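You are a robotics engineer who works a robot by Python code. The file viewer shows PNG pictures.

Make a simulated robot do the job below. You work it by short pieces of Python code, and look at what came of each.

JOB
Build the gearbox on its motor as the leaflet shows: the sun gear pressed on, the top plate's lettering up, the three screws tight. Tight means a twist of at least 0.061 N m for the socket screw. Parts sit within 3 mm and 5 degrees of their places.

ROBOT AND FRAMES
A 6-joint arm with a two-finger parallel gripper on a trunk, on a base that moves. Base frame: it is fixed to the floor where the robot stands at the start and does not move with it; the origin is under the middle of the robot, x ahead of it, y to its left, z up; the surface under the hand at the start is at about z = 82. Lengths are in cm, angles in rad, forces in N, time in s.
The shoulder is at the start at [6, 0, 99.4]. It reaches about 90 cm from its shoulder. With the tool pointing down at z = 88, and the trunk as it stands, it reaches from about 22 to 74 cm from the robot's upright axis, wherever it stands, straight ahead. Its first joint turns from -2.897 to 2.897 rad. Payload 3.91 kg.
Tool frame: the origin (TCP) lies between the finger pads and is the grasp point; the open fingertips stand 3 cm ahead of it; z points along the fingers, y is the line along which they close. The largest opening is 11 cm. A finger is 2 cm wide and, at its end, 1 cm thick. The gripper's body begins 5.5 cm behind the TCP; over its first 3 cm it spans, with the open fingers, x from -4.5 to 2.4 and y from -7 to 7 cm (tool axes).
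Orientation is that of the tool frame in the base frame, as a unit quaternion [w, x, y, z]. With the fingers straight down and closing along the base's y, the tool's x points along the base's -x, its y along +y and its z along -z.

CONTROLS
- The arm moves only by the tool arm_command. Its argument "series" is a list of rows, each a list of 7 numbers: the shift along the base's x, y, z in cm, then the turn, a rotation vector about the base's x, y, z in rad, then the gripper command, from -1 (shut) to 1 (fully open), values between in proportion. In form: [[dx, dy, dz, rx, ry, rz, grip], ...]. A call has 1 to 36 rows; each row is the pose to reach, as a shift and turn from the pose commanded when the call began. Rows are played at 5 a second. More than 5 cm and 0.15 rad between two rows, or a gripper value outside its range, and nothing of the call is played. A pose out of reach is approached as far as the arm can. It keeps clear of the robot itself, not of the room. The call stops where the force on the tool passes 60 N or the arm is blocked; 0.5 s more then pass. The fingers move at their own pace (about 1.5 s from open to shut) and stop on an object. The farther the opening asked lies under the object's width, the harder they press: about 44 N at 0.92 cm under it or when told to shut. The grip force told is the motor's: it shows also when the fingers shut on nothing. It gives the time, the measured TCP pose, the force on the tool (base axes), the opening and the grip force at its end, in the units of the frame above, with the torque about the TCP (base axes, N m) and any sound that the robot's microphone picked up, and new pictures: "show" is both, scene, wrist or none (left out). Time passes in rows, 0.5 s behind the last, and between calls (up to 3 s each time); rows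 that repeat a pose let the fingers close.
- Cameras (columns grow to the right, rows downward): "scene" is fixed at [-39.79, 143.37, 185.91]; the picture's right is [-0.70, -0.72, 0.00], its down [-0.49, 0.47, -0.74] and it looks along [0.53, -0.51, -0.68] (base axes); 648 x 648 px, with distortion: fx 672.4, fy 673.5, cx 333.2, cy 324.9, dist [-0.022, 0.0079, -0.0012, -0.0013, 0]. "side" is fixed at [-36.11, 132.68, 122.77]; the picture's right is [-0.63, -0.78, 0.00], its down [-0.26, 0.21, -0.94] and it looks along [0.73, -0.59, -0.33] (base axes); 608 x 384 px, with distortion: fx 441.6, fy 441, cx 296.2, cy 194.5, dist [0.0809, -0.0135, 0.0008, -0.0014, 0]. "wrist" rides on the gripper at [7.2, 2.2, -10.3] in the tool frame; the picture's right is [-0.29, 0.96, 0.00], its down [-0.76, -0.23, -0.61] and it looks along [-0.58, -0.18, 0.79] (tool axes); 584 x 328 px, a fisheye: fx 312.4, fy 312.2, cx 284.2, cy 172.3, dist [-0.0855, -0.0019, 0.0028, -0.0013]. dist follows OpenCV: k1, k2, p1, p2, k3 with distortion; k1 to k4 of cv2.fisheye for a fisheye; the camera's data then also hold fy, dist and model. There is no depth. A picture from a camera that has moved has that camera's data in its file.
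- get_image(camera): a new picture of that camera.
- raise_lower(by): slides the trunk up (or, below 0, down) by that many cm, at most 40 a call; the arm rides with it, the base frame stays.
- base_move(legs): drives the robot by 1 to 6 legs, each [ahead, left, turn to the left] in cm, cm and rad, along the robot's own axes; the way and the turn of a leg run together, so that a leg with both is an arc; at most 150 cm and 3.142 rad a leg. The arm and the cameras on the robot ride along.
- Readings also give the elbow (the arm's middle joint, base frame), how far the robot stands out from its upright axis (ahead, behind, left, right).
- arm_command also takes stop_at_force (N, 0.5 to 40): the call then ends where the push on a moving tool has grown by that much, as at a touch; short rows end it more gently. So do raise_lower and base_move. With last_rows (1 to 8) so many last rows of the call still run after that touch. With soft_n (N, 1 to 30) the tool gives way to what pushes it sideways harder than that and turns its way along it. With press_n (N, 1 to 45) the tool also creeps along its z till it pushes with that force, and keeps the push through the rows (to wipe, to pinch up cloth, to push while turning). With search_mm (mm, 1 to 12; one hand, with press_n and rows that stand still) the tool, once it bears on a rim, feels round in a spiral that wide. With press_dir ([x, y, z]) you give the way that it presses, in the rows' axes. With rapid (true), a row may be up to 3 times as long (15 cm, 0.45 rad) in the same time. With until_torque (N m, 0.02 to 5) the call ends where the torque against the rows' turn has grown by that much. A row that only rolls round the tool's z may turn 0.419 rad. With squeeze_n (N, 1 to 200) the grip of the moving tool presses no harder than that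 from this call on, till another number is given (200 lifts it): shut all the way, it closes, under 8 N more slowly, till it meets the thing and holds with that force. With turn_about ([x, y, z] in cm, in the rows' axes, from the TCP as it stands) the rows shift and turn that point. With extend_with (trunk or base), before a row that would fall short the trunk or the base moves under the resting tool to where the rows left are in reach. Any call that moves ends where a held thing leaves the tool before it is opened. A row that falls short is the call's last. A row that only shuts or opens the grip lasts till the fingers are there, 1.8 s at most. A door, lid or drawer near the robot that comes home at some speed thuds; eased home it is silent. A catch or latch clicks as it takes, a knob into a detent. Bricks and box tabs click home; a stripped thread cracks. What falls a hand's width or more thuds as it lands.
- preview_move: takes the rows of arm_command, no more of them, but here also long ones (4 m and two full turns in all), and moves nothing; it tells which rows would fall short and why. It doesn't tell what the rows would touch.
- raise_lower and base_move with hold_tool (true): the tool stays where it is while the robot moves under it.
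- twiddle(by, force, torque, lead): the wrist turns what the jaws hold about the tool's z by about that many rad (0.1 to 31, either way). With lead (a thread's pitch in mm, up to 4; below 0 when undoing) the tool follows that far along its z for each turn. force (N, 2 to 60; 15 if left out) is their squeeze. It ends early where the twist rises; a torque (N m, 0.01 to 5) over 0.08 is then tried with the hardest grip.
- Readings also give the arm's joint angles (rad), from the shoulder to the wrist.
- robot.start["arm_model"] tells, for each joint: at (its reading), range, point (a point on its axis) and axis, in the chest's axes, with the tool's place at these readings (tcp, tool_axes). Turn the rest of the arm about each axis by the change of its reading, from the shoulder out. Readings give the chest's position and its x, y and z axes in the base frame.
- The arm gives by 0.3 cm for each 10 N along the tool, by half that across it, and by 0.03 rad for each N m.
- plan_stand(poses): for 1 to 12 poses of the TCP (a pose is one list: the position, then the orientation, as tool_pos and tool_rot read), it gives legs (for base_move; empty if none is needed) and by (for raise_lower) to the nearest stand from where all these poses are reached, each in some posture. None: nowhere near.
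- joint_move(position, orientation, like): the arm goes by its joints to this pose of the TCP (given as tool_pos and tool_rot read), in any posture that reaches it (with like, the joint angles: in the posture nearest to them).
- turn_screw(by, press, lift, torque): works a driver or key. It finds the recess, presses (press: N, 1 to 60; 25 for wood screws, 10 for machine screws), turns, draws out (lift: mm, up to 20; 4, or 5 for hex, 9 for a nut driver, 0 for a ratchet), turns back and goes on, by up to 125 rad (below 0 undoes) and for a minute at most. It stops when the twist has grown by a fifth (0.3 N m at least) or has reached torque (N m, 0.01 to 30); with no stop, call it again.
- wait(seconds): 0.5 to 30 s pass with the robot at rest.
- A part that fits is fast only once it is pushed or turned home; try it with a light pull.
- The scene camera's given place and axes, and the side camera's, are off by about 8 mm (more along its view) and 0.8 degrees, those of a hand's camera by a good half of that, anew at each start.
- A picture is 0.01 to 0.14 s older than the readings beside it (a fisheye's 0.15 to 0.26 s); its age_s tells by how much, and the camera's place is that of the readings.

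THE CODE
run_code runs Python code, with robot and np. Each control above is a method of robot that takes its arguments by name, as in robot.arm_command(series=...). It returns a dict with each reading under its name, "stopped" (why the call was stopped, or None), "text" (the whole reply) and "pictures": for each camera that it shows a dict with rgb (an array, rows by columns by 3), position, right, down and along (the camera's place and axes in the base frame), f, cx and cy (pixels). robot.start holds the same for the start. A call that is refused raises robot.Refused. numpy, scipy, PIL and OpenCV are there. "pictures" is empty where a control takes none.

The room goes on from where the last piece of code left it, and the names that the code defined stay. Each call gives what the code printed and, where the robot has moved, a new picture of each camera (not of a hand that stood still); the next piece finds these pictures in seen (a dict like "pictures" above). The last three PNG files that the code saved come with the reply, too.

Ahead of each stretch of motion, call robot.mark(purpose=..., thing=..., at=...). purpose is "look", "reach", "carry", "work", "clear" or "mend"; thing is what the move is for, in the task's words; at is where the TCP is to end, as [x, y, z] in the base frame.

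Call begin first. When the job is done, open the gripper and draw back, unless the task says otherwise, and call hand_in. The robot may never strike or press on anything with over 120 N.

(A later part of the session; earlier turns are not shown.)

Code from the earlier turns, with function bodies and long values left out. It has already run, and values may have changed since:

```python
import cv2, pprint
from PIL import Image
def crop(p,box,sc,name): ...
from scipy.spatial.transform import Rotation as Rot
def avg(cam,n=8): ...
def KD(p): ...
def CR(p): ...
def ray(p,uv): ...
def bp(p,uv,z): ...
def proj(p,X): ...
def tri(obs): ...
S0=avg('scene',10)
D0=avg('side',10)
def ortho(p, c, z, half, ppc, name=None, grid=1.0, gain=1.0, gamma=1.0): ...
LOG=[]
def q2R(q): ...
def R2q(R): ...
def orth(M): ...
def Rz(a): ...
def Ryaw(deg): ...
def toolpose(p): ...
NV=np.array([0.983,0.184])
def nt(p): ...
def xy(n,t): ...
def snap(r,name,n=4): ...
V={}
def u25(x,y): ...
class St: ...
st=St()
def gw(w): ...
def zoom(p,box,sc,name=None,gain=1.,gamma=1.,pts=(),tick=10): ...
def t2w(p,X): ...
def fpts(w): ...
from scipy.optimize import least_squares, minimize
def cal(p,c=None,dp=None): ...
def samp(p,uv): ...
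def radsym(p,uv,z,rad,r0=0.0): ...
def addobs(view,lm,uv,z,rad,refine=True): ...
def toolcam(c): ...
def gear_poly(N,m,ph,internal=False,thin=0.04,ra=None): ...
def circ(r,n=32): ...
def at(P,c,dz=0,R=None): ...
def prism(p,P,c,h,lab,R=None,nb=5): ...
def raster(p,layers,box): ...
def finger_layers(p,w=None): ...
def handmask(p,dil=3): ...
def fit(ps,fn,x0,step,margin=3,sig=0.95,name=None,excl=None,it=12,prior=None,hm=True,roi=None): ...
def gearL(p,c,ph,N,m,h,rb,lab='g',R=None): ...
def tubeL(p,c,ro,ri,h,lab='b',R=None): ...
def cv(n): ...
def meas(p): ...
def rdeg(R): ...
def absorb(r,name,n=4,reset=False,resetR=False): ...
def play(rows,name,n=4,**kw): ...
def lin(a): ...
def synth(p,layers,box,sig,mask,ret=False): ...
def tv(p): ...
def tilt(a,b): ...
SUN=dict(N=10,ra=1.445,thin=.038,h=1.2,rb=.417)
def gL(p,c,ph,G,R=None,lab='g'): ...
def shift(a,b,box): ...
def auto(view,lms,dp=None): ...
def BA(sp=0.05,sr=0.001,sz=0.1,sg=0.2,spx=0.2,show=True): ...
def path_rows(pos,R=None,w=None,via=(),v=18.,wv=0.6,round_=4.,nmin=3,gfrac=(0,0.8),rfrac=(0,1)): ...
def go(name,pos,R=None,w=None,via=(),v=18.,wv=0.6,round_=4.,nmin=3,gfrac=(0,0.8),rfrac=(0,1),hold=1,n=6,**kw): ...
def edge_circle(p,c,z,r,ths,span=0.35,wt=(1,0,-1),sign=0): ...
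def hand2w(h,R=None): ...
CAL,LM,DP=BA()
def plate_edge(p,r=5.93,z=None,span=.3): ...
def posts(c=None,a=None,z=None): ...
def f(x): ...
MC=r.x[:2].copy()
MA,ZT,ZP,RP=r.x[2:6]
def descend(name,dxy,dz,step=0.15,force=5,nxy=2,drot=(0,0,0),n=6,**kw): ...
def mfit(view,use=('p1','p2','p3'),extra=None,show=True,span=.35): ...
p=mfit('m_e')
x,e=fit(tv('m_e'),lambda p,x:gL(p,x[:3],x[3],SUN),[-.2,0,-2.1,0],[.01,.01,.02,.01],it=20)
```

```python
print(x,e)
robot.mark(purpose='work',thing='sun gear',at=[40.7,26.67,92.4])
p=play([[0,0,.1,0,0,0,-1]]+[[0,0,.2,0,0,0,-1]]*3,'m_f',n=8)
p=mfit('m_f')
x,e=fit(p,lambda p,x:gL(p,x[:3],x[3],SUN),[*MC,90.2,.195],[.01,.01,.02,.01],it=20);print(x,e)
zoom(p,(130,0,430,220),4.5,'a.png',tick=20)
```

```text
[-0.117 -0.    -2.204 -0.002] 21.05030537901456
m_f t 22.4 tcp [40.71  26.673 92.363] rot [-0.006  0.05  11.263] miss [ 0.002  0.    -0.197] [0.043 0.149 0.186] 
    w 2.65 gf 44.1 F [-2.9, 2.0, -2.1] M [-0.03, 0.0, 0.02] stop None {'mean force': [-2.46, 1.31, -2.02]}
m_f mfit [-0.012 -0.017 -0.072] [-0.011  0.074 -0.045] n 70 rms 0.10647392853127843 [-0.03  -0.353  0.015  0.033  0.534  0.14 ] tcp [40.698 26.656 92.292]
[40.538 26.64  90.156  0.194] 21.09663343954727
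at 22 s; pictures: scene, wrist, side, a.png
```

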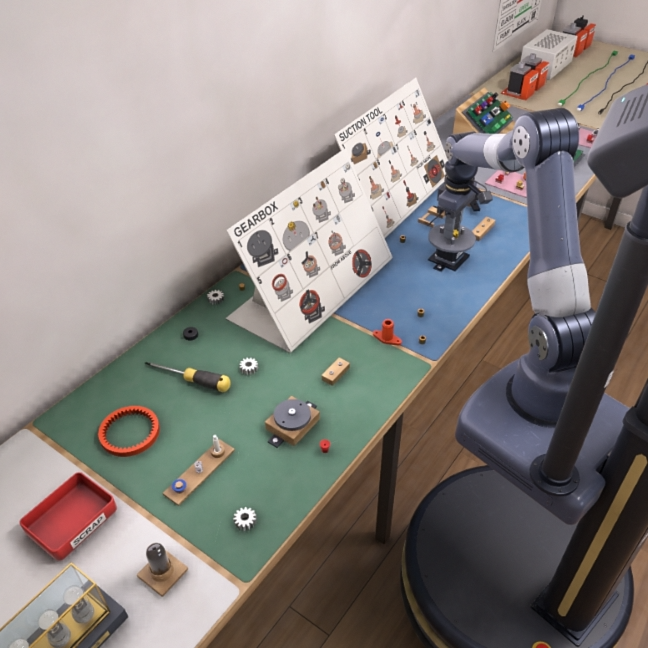

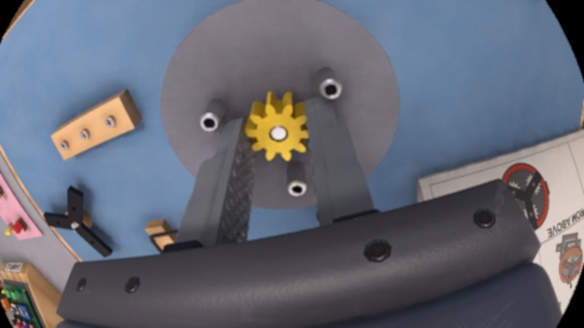

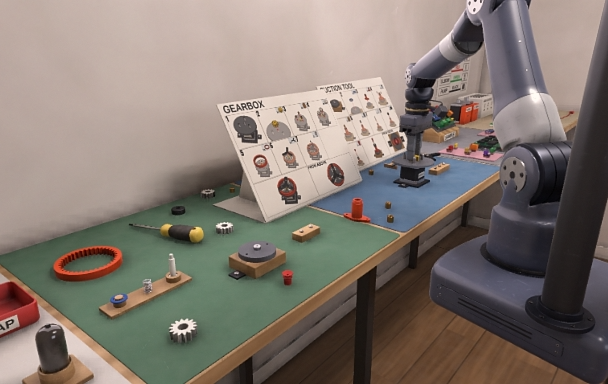

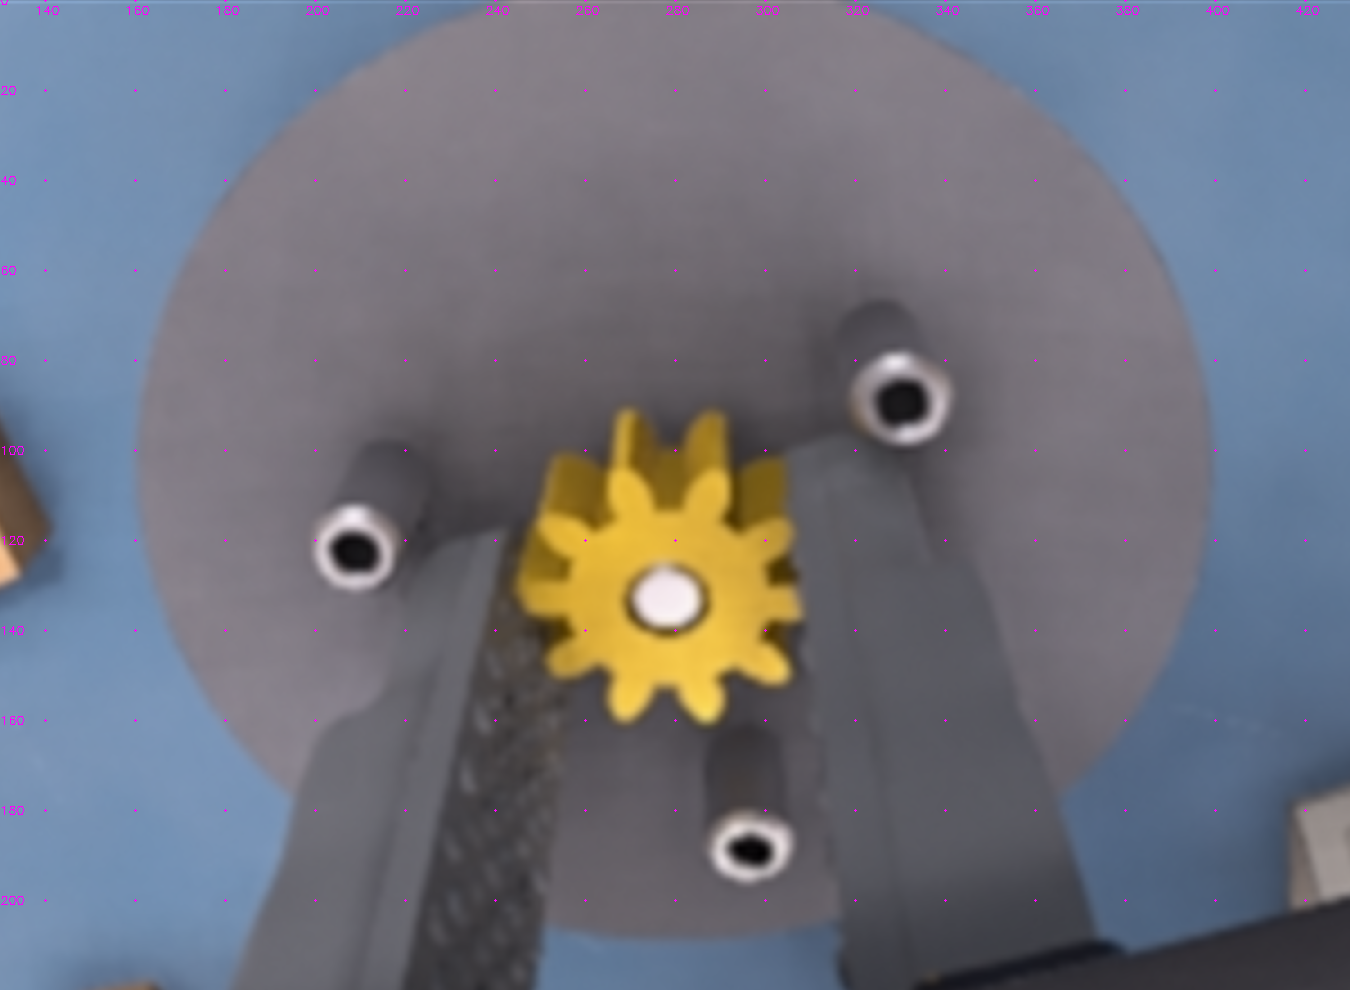

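```python
S1=avg('scene',10);D1=avg('side',10)
bC=bp(cv('start'),radsym(cv('start'),(331,191.5),83.45,.55),83.45);print('bushC',bC,nt(bC));LM['bushC']=bC
print(fit(cv('start'),lambda p,x:tubeL(p,[x[0],x[1],83.45],x[2],x[3],x[4]),[*bC[:2],.7,.45,1.3],.02))
PP=posts()
ims=[]
for cam,guess in((S0,{'sun':(372.3,353),'bushA':(420.5,311),'bushB':(422,338),'bushC':(402.3,236.5),'pl1':(248.5,364),'p1':(441.5,227),'p2':(462.3,228),'p3':(452.2,238.2),'h1':(300,404),'h2':(283,421.5),'b2':(275,440),'rh1':(398.5,341)}),(D0,{'sun':(342,222.5),'bushA':(388,202),'bushB':(390,215.5),'bushC':(370.8,170),'pl1':(224,224.7),'p1':(404.3,153.3),'p2':(422,154),'h1':(266.7,243.5),'h2':(246.5,253.7),'b2':(237,274),'rh1':(367,219)})):
    tiles=[]
    for k,u in guess.items():
        x0,y0=int(u[0])-8,int(u[1])-8;t=zoom(cam,(x0,y0,x0+17,y0+17),12,pts=[u],tick=0);cv2.putText(t,k,(2,12),0,.45,(255,0,255));tiles.append(t)
    tiles+=[0*tiles[0]]*(12-len(tiles));ims+=[np.hstack(tiles[:6]),np.hstack(tiles[6:])]
    X=np.array([PP.get(k,LM.get(k)) for k in guess]);U=np.array(list(guess.values()))
    def mk(d,cam=cam):
        q=dict(cam);R=Rot.from_rotvec(d[3:]).as_matrix()@orth(CR(cam));q['position']=np.array(cam['position'])+d[:3];q['right'],q['down'],q['along']=R.T;return q
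    r=least_squares(lambda d:np.r_[(proj(mk(d),X)-U).ravel()/.4,d[:3]/.9,d[3:]/.014],np.zeros(6),loss='soft_l1',x_scale='jac');print(r.x,np.round(r.fun[:-6]*.4,1))
    if cam is S0: SC=mk(r.x)
    else: DC=mk(r.x)
Image.fromarray(np.vstack(ims)).save('a.png')
def fixed(cam,n=8):
    q=dict(SC if cam=='scene' else DC);a=avg(cam,n);q['rgb']=a['rgb'];q['rgbf']=a['rgbf'];return q
for nm,o in {'G TL':[(SC,(227,230)),(DC,(216.5,104))],'G TR':[(SC,(348,147)),(DC,(326,87))],'S TR':[(SC,(415,78)),(DC,(381,77))],'S TL':[(SC,(335,134)),(DC,(316,86))],'G BL':[(SC,(290,351.5)),(DC,(265,222.5)),(cv('stand1'),u25(822,446)),(cv('start'),u25(1389,201))],'G BR':[(SC,(392,257)),(DC,(362,180.5)),(cv('m_a'),u25(987,314)),(cv('start'),u25(937,402))],'pl3':[(SC,(214.5,294.7)),(DC,(207.5,191))],'ring':[(SC,(128,428)),(DC,(88,260))],'pl2':[(SC,(244.5,516.5)),(DC,(183,326))]}.items():
    X,e=tri(o);print(nm,X,nt(X),e)
for nm,X in{'S BL':bp(cv('start'),u25(899,495),82.3),'S BR':bp(cv('m_a'),u25(251,598),82.3),'pl3':bp(SC,(214.5,294.7),83.35),'pl2':bp(SC,(244.5,516.5),83.35),'ring':bp(SC,(128,428),83.35),'foot':bp(SC,(225.5,318),82.1),'bD':bp(SC,(241.5,285),83.1)}.items(): print(nm,X,nt(X))
zoom(S1,(420,80,620,280),5,'b.png',tick=0);zoom(D1,(380,10,520,200),6,'c.png',tick=0)
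```

```text
bushC [53.588 29.899 83.45 ] [58.179 19.53 ]
(array([53.587, 29.908,  0.696,  0.492,  1.359]), np.float64(3.721092993881525))
[-0.058  0.196  0.355  0.     0.001  0.011] [ -0.5   0.1  -0.2  -0.2   0.   -0.4  -0.    0.9  -0.5  -0.    0.1  -0.
   0.2   0.2   0.4  -0.2   0.2   0.4   0.    0.3  33.5 -34.9  -1.1  -0.1]
[-0.348  0.04   0.237  0.004  0.     0.   ] [ -0.    0.1  -0.2   0.7   0.1   0.3   0.1   0.1  -0.4   0.2  -0.2  -0.2
   0.4  -0.3   0.1   0.2  -0.1  -0.1  39.1 -22.1  -0.3  -0.2]
G TL [ 57.045  81.319 108.365] [71.038 69.441] [array([-0.,  0.]), array([ 0., -0.])]
G TR [ 64.334  39.949 108.957] [70.591 27.432] [array([-0.1,  0. ]), array([ 0., -0.])]
S TR [ 81.077  -3.732 108.378] [ 79.011 -18.587] [array([ 1., -0.]), array([-0.7,  0. ])]
S TL [ 71.998  37.079 108.492] [77.596 23.201] [array([-0.5,  0.1]), array([ 0.4, -0. ])]
G BL [42.268 78.736 82.514] [56.037 69.62 ] [array([-0.1,  0.6]), array([ 0.1, -0.5]), array([0.2, 0.3]), array([-0.2, -0.1])]
G BR [50.176 37.55  82.585] [56.232 27.679] [array([-0.2,  0.7]), array([-0. , -0.6]), array([0. , 0.4]), array([-0.5, -0.2])]
pl3 [68.573 79.59  83.334] [82.052 65.619] [array([ 0.3, -0.1]), array([-0.3,  0.1])]
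ring [ 47.697 115.638  82.983] [ 68.163 104.896] [array([ 0., -0.]), array([-0.,  0.])]
pl2 [ 16.347 111.318  83.577] [ 36.551 106.418] [array([ 0.1, -0.1]), array([-0.2,  0.1])]
S BL [57.408 34.223 82.3  ] [62.729 23.078]
S BR [66.645 -6.817 82.3  ] [ 64.258 -18.964]
pl3 [68.577 79.678 83.35 ] [82.072 65.705]
pl2 [ 16.476 111.272  83.35 ] [ 36.67  106.349]
ring [ 47.386 115.74   83.35 ] [ 67.877 105.054]
foot [61.318 82.02  82.1  ] [75.367 69.343]
bD [67.316 72.601 83.1  ] [79.531 58.981]
at 22 s; pictures: a.png, b.png, c.png
```

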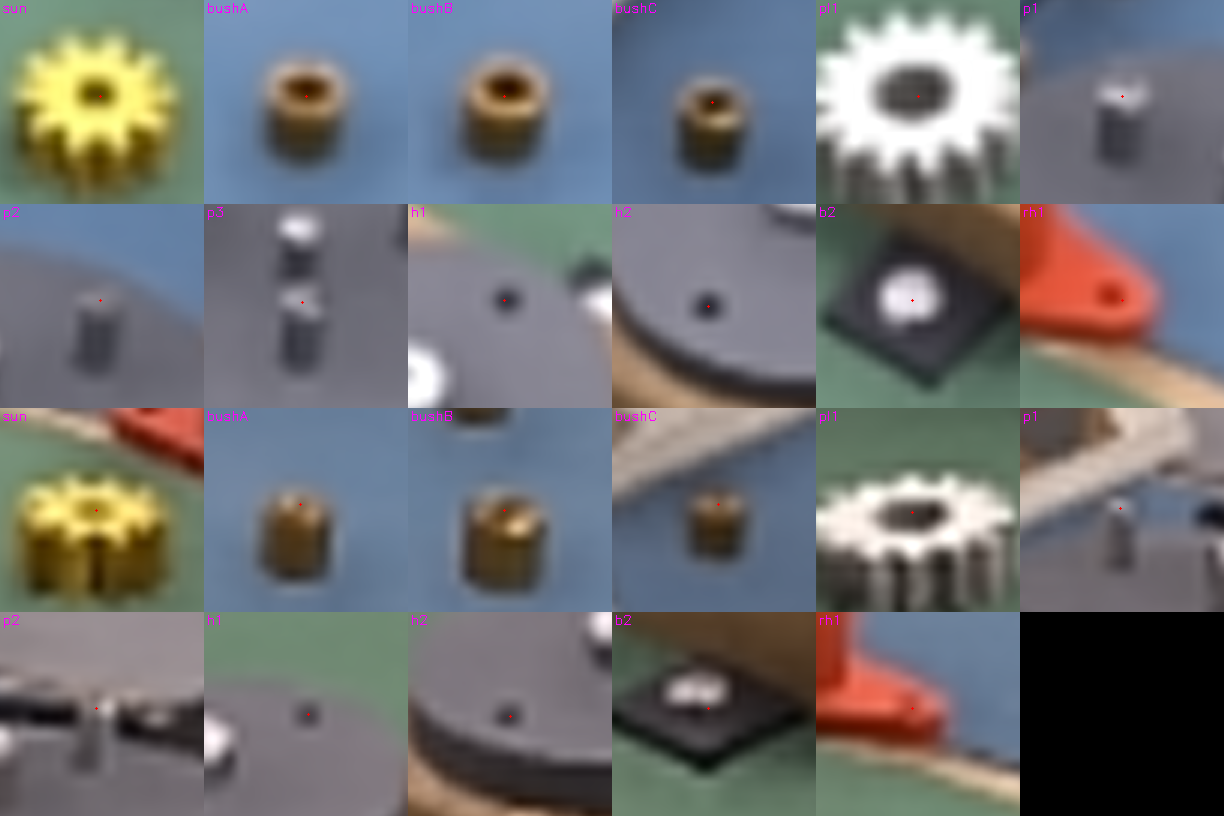

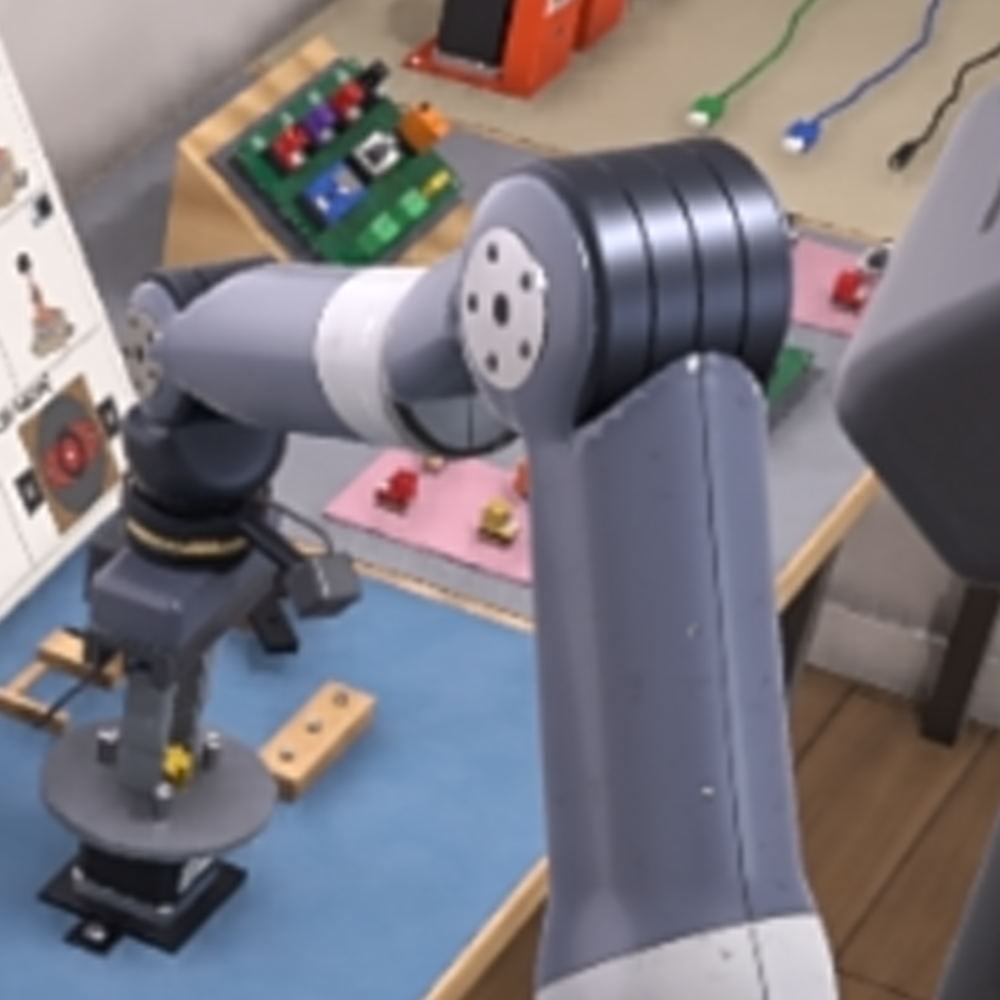

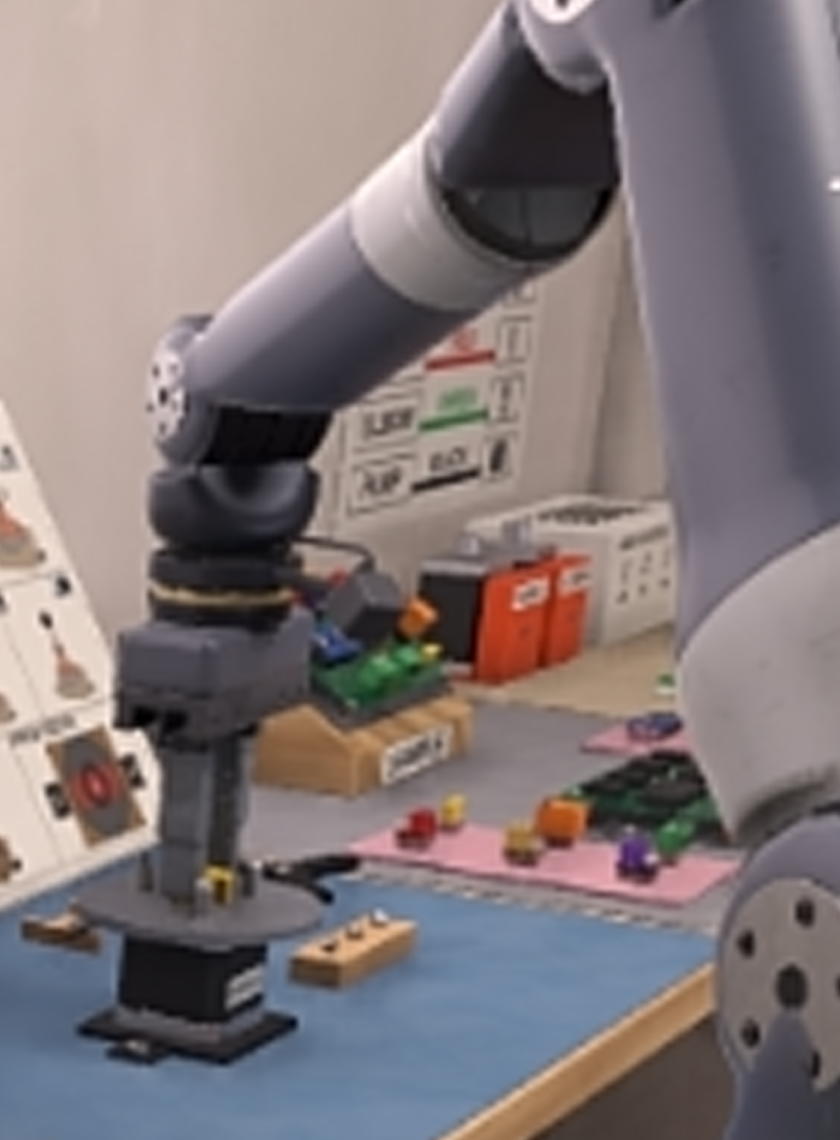

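```python
TA=10.88
def n3(n,t,z): return np.r_[xy(n,t),z]
def rectd(P,o,a,b):
    la,lb=np.linalg.norm(a),np.linalg.norm(b);a=a/la;b=b/lb;Q=P-o
    return np.linalg.norm(Q-np.outer(np.clip(Q@a,0,la),a)-np.outer(np.clip(Q@b,0,lb),b),axis=1)
NWALL=87.0
def obst(P):
    o=n3(56.1,27.6,82.4);o2=n3(62.75,23.1,82.4)
    rr=np.linalg.norm(P[:,:2]-MC,axis=1)
    return {'G':rectd(P,o,n3(56.05,69.6,82.4)-o,n3(71.0,27.6,108.5)-o)-.2,'S':rectd(P,o2,n3(64.25,-18.9,82.4)-o2,n3(77.6,23.6,108.5)-o2)-.2,
    'wall':NWALL-P[:,:2]@NV,'motor':np.hypot(np.maximum(rr-5.9,0),np.maximum(P[:,2]-90.6,0)),'table':np.where(P[:,:2]@NV>27,P[:,2]-82.1,99)}
def boxp(x,y,z,n=7): return np.array([[a,b,c] for a in np.linspace(*x,n) for b in np.linspace(*y,n) for c in np.linspace(*z,4)])
HB=np.vstack([boxp((-4.5,2.4),(-7,7),(-11.5,-5.5),9),boxp((4.5,9.8),(-.3,4.7),(-13.5,-8.3),4)])
def arm_pts(pos,R,S):
    Wc=pos-20.5*R[:,2];d=Wc-S;rad=np.hypot(*d[:2]);u=np.r_[d[:2]/rad,0];D=np.linalg.norm(d);a,b=36.52,33.73
    if D>a+b: return None
    el=np.arctan2(d[2],rad)+np.arccos((a*a+D*D-b*b)/(2*a*D));Eb=S+a*(np.cos(el)*u+[0,0,np.sin(el)])
    f=Wc-Eb;fa=np.arctan2(f[2],f@u)+np.arctan2(2.97,33.6);fd=np.cos(fa)*u+[0,0,np.sin(fa)]
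    return Wc,Eb,fd,D
def clear(pos,R,w=3,S=None):
    if S is None: S=np.array(st.r['chest position'])+6*np.array(st.r['chest axes'][0])
    pos=np.array(pos,float);A=arm_pts(pos,R,S)
    if A is None: return {'reach':-1}
    Wc,Eb,fd,D=A;ax=np.cross(fd,R[:,2]);ax/=np.linalg.norm(ax)
    parts={'hand':(HB@R.T+pos,0),'neck':(np.array([pos-k*R[:,2] for k in(13,15,17)]),4.2),'wrist':(np.array([Wc+k*ax for k in(-1.5,0,1.5)]),4.5),'fore':(np.array([Wc-k*fd for k in np.arange(0,33,1.)]),4.5),'upper':(np.linspace(S,Eb,20),6.5),
    'finger':(np.array([[x,s*(w/2+y),z] for x in(-1,1) for s in(-1,1) for y,z in((0,3),(1.1,3),(2,.8),(2,-5))])@R.T+pos,0)}
    out={}
    for pn,(P,r) in parts.items():
        for on,d in obst(P).items():
            if pn=='finger' and on in('table','motor'): continue
            out[pn+'-'+on]=d.min()-r
    out['reach']=70.25-D
    return out
def chk(rows,k=4):
    m={}
    for r in rows:
        for a,b in clear(st.p+r[:3],Rot.from_rotvec(r[3:6]).as_matrix()@st.R,(r[6]+1)*5.5).items(): m[a]=min(m.get(a,99),b)
    o=sorted(m.items(),key=lambda x:x[1])[:k];print([(a,round(float(b),1)) for a,b in o]);return o[0][1]
st.p=np.array([40.72,26.67,92.42]);st.k=2
Rg=Ryaw(TA+38)
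rows=path_rows([*LM['bushC'][:2],88.6],Rg,w=3.0,via=[[*st.p[:2],97.5],[*(LM['bushC'][:2]-[.5,0]),97.5]],round_=3,v=14,rfrac=(.12,.8),gfrac=(.2,.8))
if chk(rows)>1:
    robot.mark(purpose='clear',thing='sun gear',at=[40.7,26.7,97])
    play([[0,0,-.1,0,0,0,gw(3.5)]]*2,'m_g')
    robot.mark(purpose='reach',thing='bush',at=[53.6,29.9,85.5])
    p=go('bC_a',[*LM['bushC'][:2],88.6],Rg,w=3.0,via=[[*st.p[:2],97.5],[*(LM['bushC'][:2]-[.5,0]),97.5]],round_=3,v=14,rfrac=(.12,.8),gfrac=(.2,.8),n=8)
    crop(p,(0,0,584,328),2.5,'a.png')
```

```text
[('hand-S', 2.9), ('finger-S', 3.4), ('hand-G', 3.6), ('hand-motor', 4.5)]
m_g t 23.1 tcp [40.809 26.597 92.381] rot [-0.016  0.053 11.286] miss [ 0.166 -0.136  0.114] [0.002 0.094 0.167] 
    w 3.43 gf 0.0 F [0.4, 0.6, -1.0] M [-0.03, 0.0, 0.01] stop None {}
bC_a t 25.8 tcp [53.645 29.925 88.56 ] rot [ 0.093  0.005 48.886] miss [ 0.12   0.054 -0.085] [0.193 0.1   0.013] 
    w 3.16 gf 0.1 F [-1.0, 0.5, 0.0] M [-0.01, 0.01, -0.01] stop None {}
at 26 s; pictures: scene, wrist, side, a.png
```

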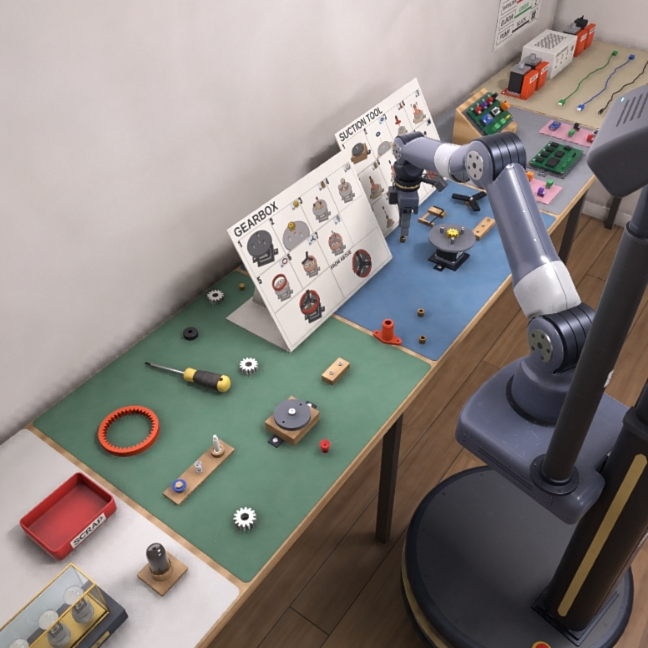

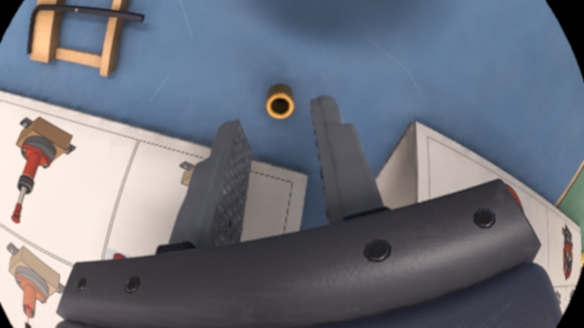

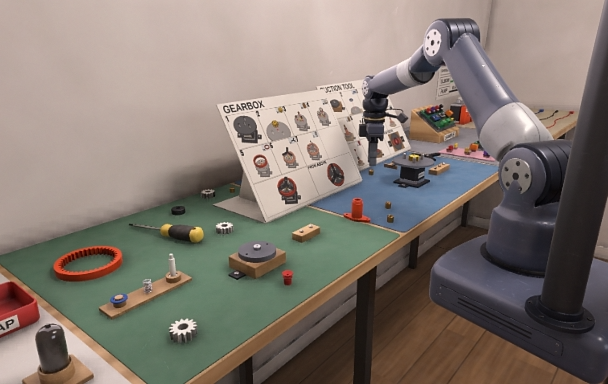

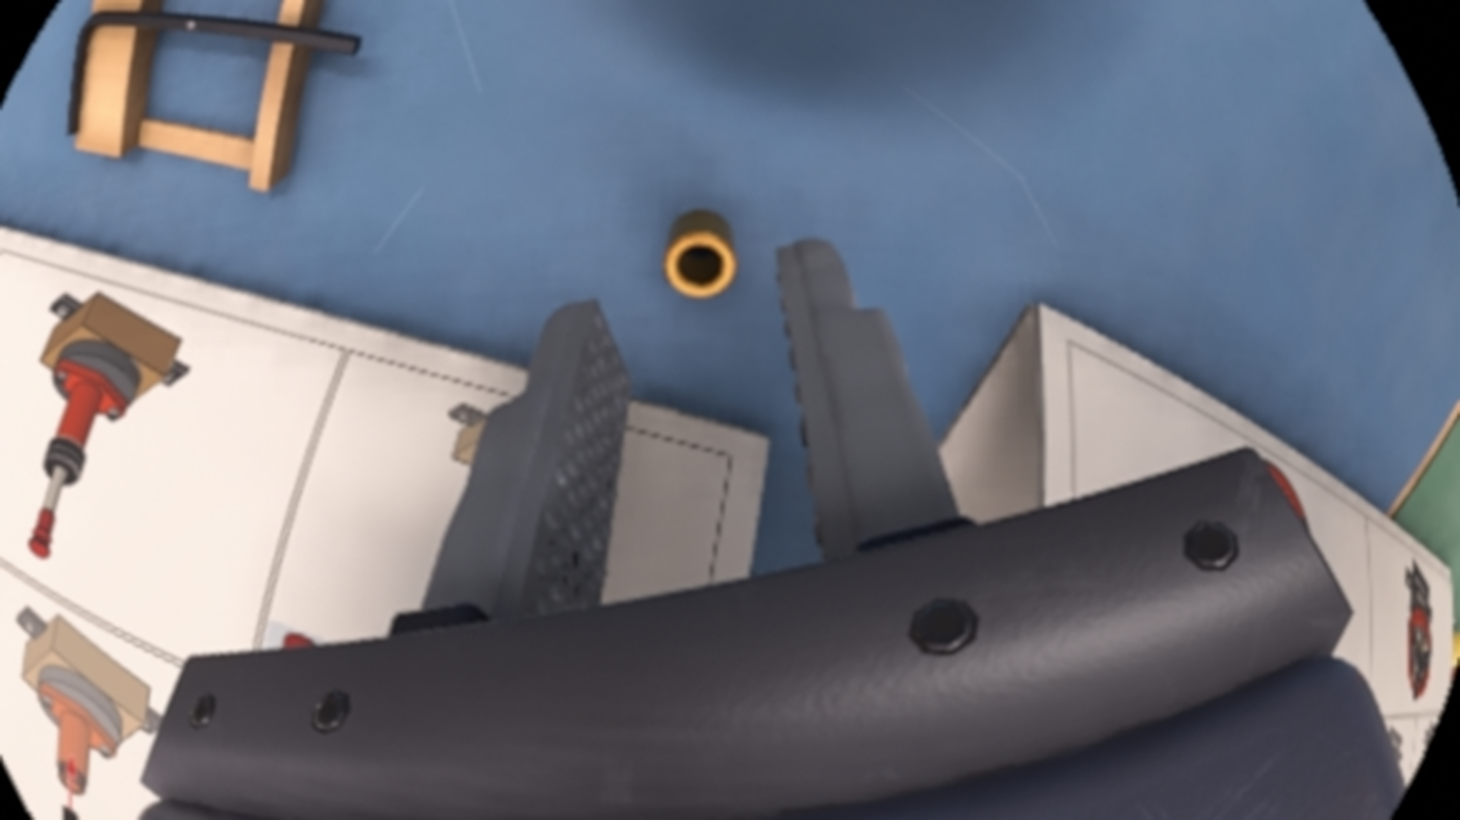

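```python
BU=dict(ro=.72,ri=.485,h=1.4);ZB=83.47
def bL(p,c,R=None,lab='b'): return tubeL(p,c,BU['ro'],BU['ri'],BU['h'],lab,R)
p=cv('bC_a')
print(fit(p,lambda p,x:tubeL(p,[x[0],x[1],ZB],x[2],x[3],x[4]),[*bp(p,(280,105.5),ZB)[:2],.72,.48,1.4],.01))
x,e=fit(p,lambda p,x:bL(p,[x[0],x[1],ZB]),bp(p,(280,105.5),ZB)[:2],.01);print(x,e,LM['bushC'])
tgt=np.r_[x+(st.p-p['tp'])[:2],85.5]
assert np.linalg.norm(tgt[:2]-st.p[:2])<.5 and chk(path_rows(tgt))>1
go('bC_b',tgt,w=2.4,v=6,hold=0)
p=play([[0,0,0,0,0,0,-1]]*2,'bC_c',n=8,squeeze_n=25)
print(fit(tv(p),lambda p,x:bL(p,x),[0,0,-2.05],[.01,.01,.02],it=20,name='b.png'))
zoom(p,(190,50,370,190),6,'a.png',tick=20)
```

```text
(array([53.565, 29.87 ,  0.686,  0.513,  1.568]), np.float64(5.850679579248109))
[53.569 29.872] 9.734455495172734 [53.588 29.899 83.45 ]
[('hand-S', 1.4), ('finger-S', 2.2), ('hand-G', 2.4), ('hand-motor', 2.8)]
bC_b t 27.4 tcp [53.529 29.84  85.488] rot [-0.03  -0.012 48.859] miss [-0.03  -0.045 -0.027] [-0.128 -0.094 -0.056] 
    w 2.46 gf 0.0 F [0.5, -0.6, 0.2] M [0.0, -0.04, 0.01] stop None {}
bC_c t 28.6 tcp [53.566 29.766 85.471] rot [-0.028  0.047 48.89 ] miss [ 0.073 -0.204 -0.057] [-0.13   0.071  0.041] 
    w 1.38 gf 25.8 F [0.0, 1.3, -0.4] M [-0.03, 0.0, 0.0] stop None {'mean force': [-0.01, -0.17, 0.02]}
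(array([ 0.523, -0.164, -2.966]), np.float64(13.32198214625424))
at 29 s; pictures: scene, wrist, side, b.png, a.png
```

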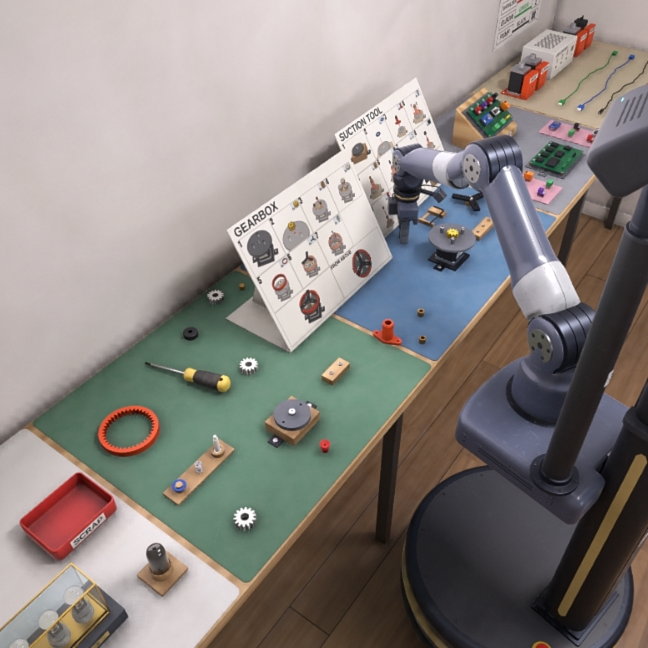

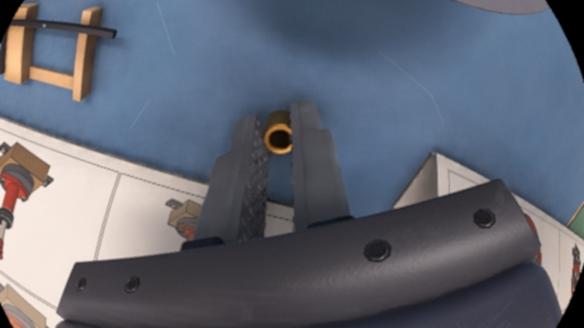

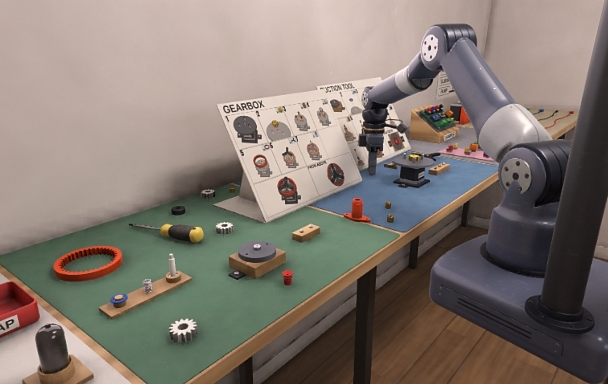

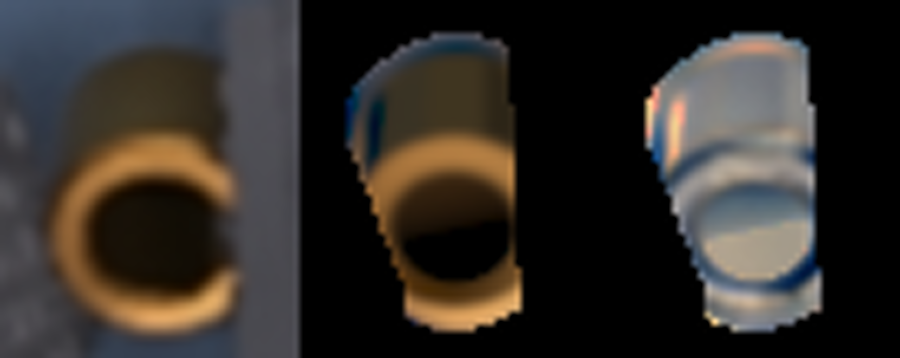

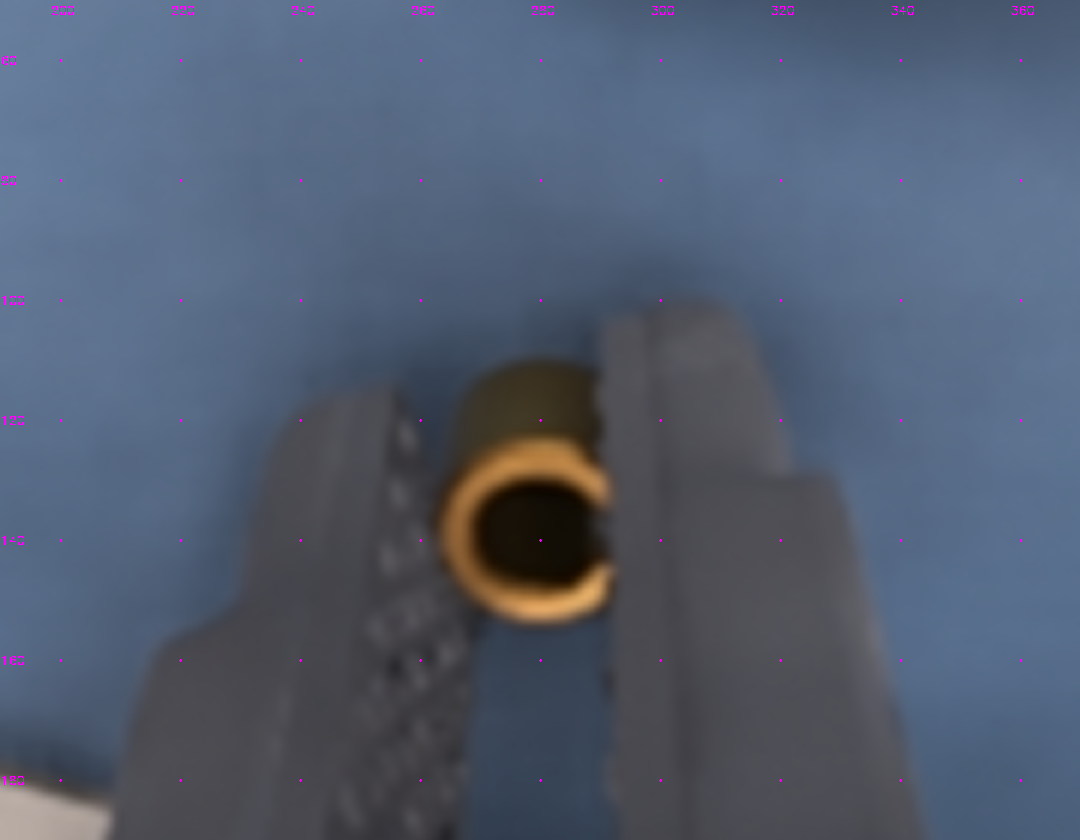

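```python
def rfinger(p):
    out=[]
    for P in finger_layers(p)[2:]:
        uv=proj(p,P);idx=cv2.convexHull(uv.astype(np.float32),returnPoints=False).ravel();out.append(('f',P[idx]))
    return out
BU.update(ro=.69,ri=.505,h=1.5)
def held_bush(v,z=-2.0):
    p=tv(v);x,e=fit(p,lambda p,x:bL(p,[x[0],x[1],z]),bp(p,(279.9,138.4),z)[:2],.01,hm=False,excl=rfinger,margin=2)
    x2,e2=fit(p,lambda p,x:bL(p,[x[0],x[1],z],tilt(0,x[2])),[*x,0],.012,hm=False,excl=rfinger,margin=2,name='b.png')
    print('held',x,e,x2,e2);return np.r_[x,z]
hb=held_bush('bC_c');print(bp(tv('bC_c'),(279.9,138.4),-2.0))
PP=posts();Rg=Ryaw(TA+50)
tgt=PP['p2']+[0,0,.55]-hand2w(hb-[0,0,1.45],Rg)
kw=dict(via=[[*st.p[:2],97],[*tgt[:2],97]],round_=3,v=14,rfrac=(.3,.9))
assert chk(path_rows(tgt,Rg,**kw))>1
robot.mark(purpose='carry',thing='bush',at=[*map(float,PP['p2'][:2]),92.3])
p=go('bC_d',tgt,Rg,n=8,**kw)
zoom(p,(130,0,430,220),4.5,'a.png',tick=20,pts=proj(cal(p),list(PP.values())))
```

```text
held [0.055 0.028] 17.16847591787565 [ 0.065  0.021 -0.1  ] 14.532406803320749
[ 0.03   0.035 -2.   ]
[('hand-S', 1.9), ('hand-G', 2.8), ('hand-motor', 3.0), ('finger-S', 3.3)]
bC_d t 31.5 tcp [39.468 23.741 94.54 ] rot [ 0.006  0.069 60.891] miss [-0.043 -0.047  0.047] [-0.069  0.143  0.027] 
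    w 1.38 gf 25.8 F [0.6, 0.9, 0.1] M [0.0, 0.03, -0.01] stop None {}
at 32 s; pictures: scene, wrist, side, b.png, a.png
```

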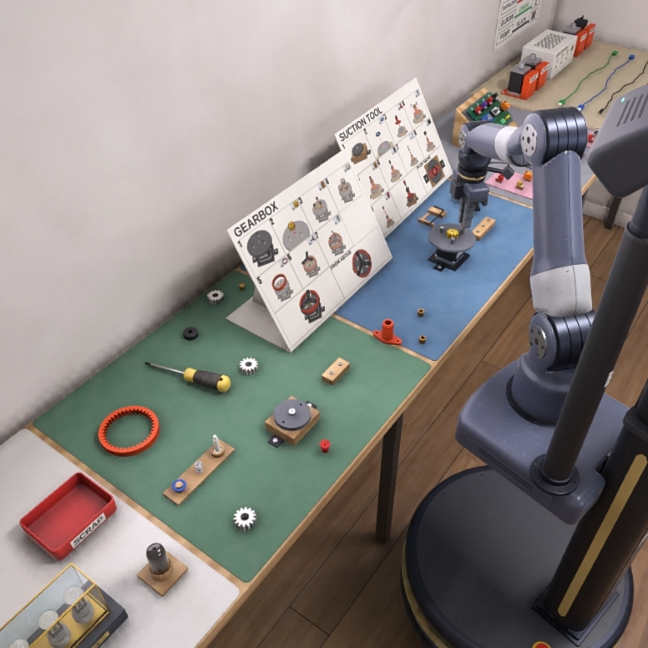

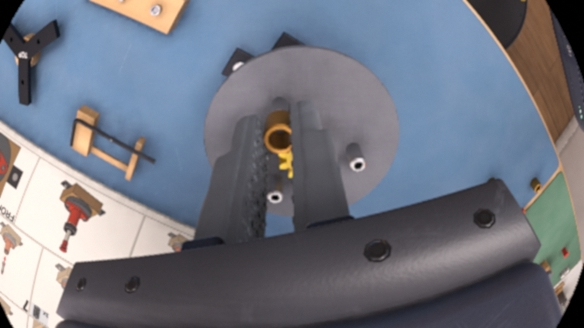

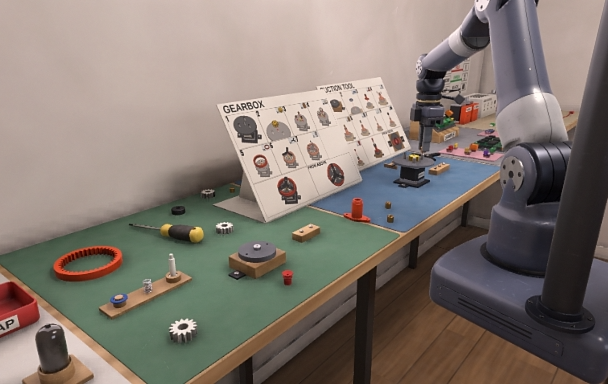

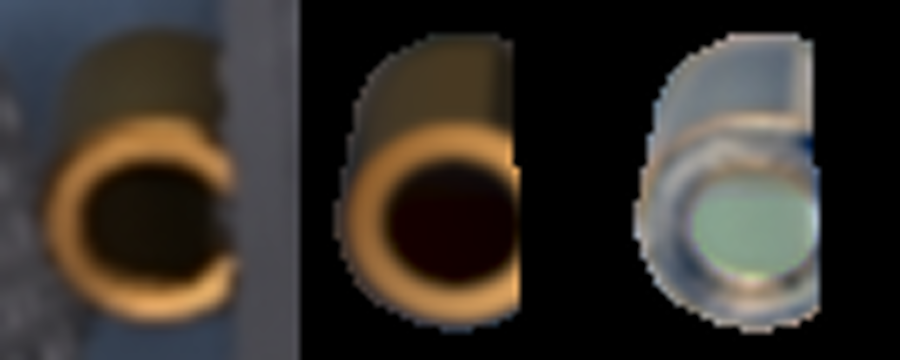

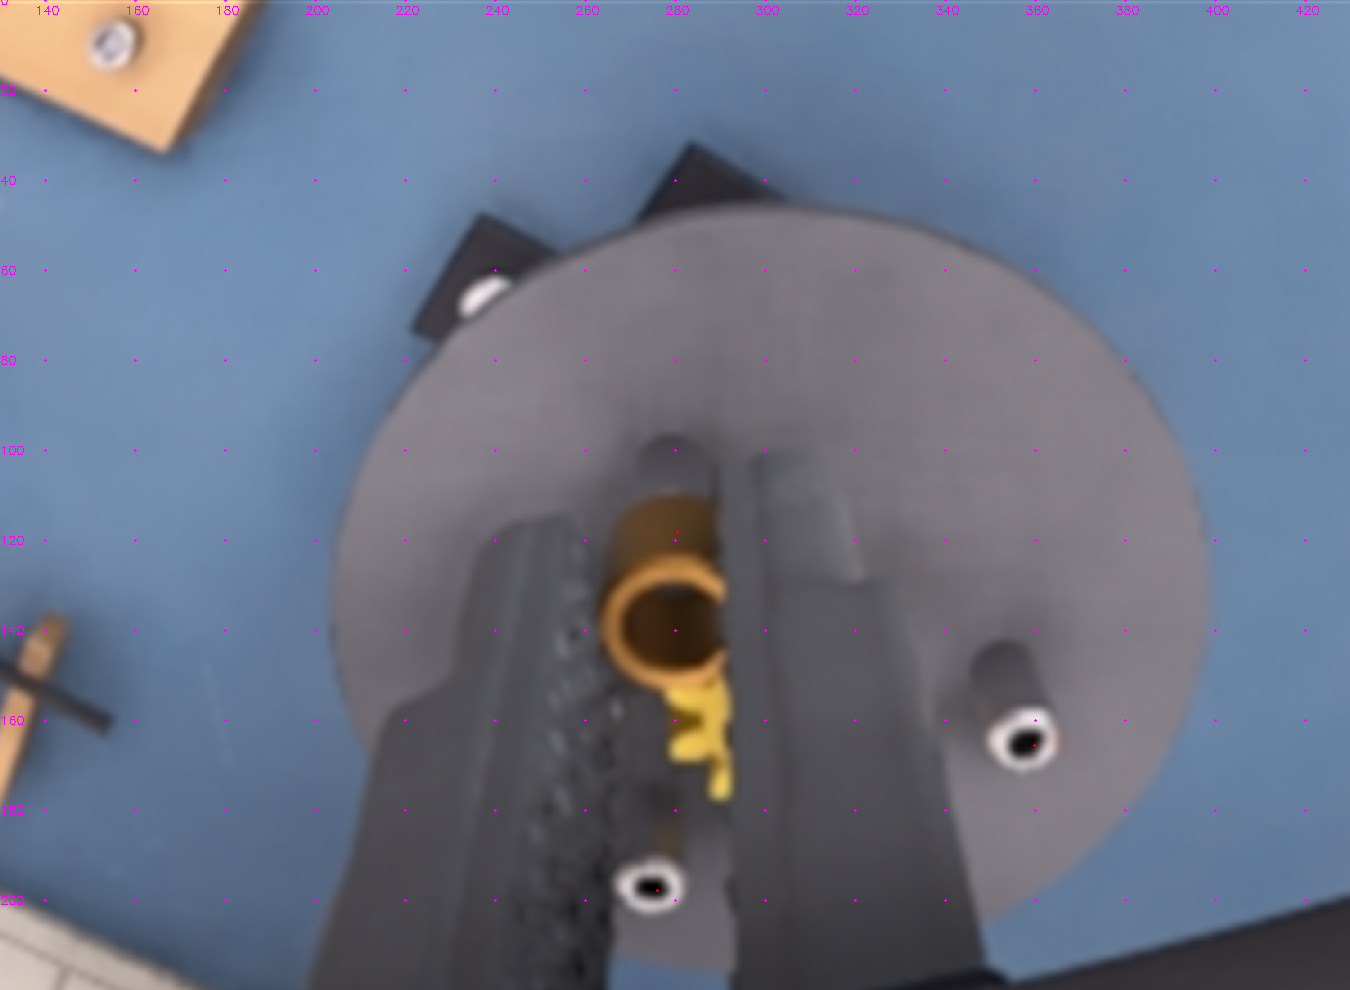

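```python
def ring_center(p,z,c0,ri=.5,ro=.7,ths=None):
    # centre of the bright top ring by the centroid of its radial profile
    ths=np.radians(np.r_[np.arange(-200,10,10)]) if ths is None else ths;c=np.array(c0[:2],float)
    for it in range(3):
        rs=np.linspace(ri-.13,ro+.13,40);R_=[]
        for th in ths:
            v=lin(samp(p,proj(p,np.c_[c[0]+rs*np.cos(th),c[1]+rs*np.sin(th),rs*0+z])))[:,0];v=np.clip(v-.55*v.max(),0,None);R_.append((v*rs).sum()/v.sum())
        r=least_squares(lambda x:x[0]*np.cos(ths)+x[1]*np.sin(ths)+x[2]-np.array(R_),[0,0,.6],loss='cauchy',f_scale=.01);c=c+r.x[:2]
    return np.r_[c,z],r.x[2],np.median(np.abs(r.fun))
print(ring_center(tv('bC_c'),-2,[.03,.03]),ring_center(tv('bC_d'),-2,[.03,.03]))
hb=ring_center(tv('bC_d'),-2,[.03,.03])[0]
p=mfit('bC_d',use=('p1','p3'))
off=p['tp']+hand2w(hb-[0,0,1.45],p['tR'])-PP['p2'];print('off',off)
assert np.abs(off[:2]).max()<.25
p=descend('bC_e',-off[:2],-(off[2]+ZT-ZP+.25),step=.2,force=4)
p=mfit('bC_e',use=('p3',));hb2=ring_center(tv('bC_e'),-2,hb);print(hb2,p['tp']+hand2w(hb2[0],p['tR'])-PP['p2'])
zoom(p,(130,0,430,220),4.5,'a.png',tick=20,pts=proj(p,list(PP.values())))
```

```text
(array([ 0.074,  0.046, -2.   ]), np.float64(0.6264194083291968), np.float64(0.0026064573434181337)) (array([ 0.083,  0.048, -2.   ]), np.float64(0.6316687171945462), np.float64(0.0024448279577593546))
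bC_d mfit [-0.07   0.047  0.068] [ 0.064 -0.027  0.003] n 42 rms 0.11618451977294077 [-0.183 -0.046  0.184 -0.198] tcp [39.398 23.788 94.608]
off [-0.093  0.063  0.638]
bC_e t 34.9 tcp [39.564 23.674 92.201] rot [-0.005  0.106 60.891] miss [-0.008 -0.015  0.284] [-0.106  0.146  0.017] 
    w 1.38 gf 25.8 F [-1.9, -0.1, 1.2] M [-0.01, 0.04, -0.02] stop stopped in row 14: the force on the tool changed by as much as was asked; the commanded pose now lies on the row's line, as far along as the tool got {'stopped in row 14': "the force on the tool changed by as much as was asked; the commanded pose now lies on the row's line, as far along as the tool got"}
bC_e mfit [-0.002  0.124  0.001] [ 0.011 -0.002  0.011] n 30 rms 0.08220622885094378 [-0.004 -0.041] tcp [39.562 23.798 92.202]
(array([ 0.035,  0.054, -2.   ]), np.float64(0.5939380029317926), np.float64(0.006699468287540755)) [ 0.041  0.031 -0.319]
at 35 s; pictures: scene, wrist, side, a.png
```

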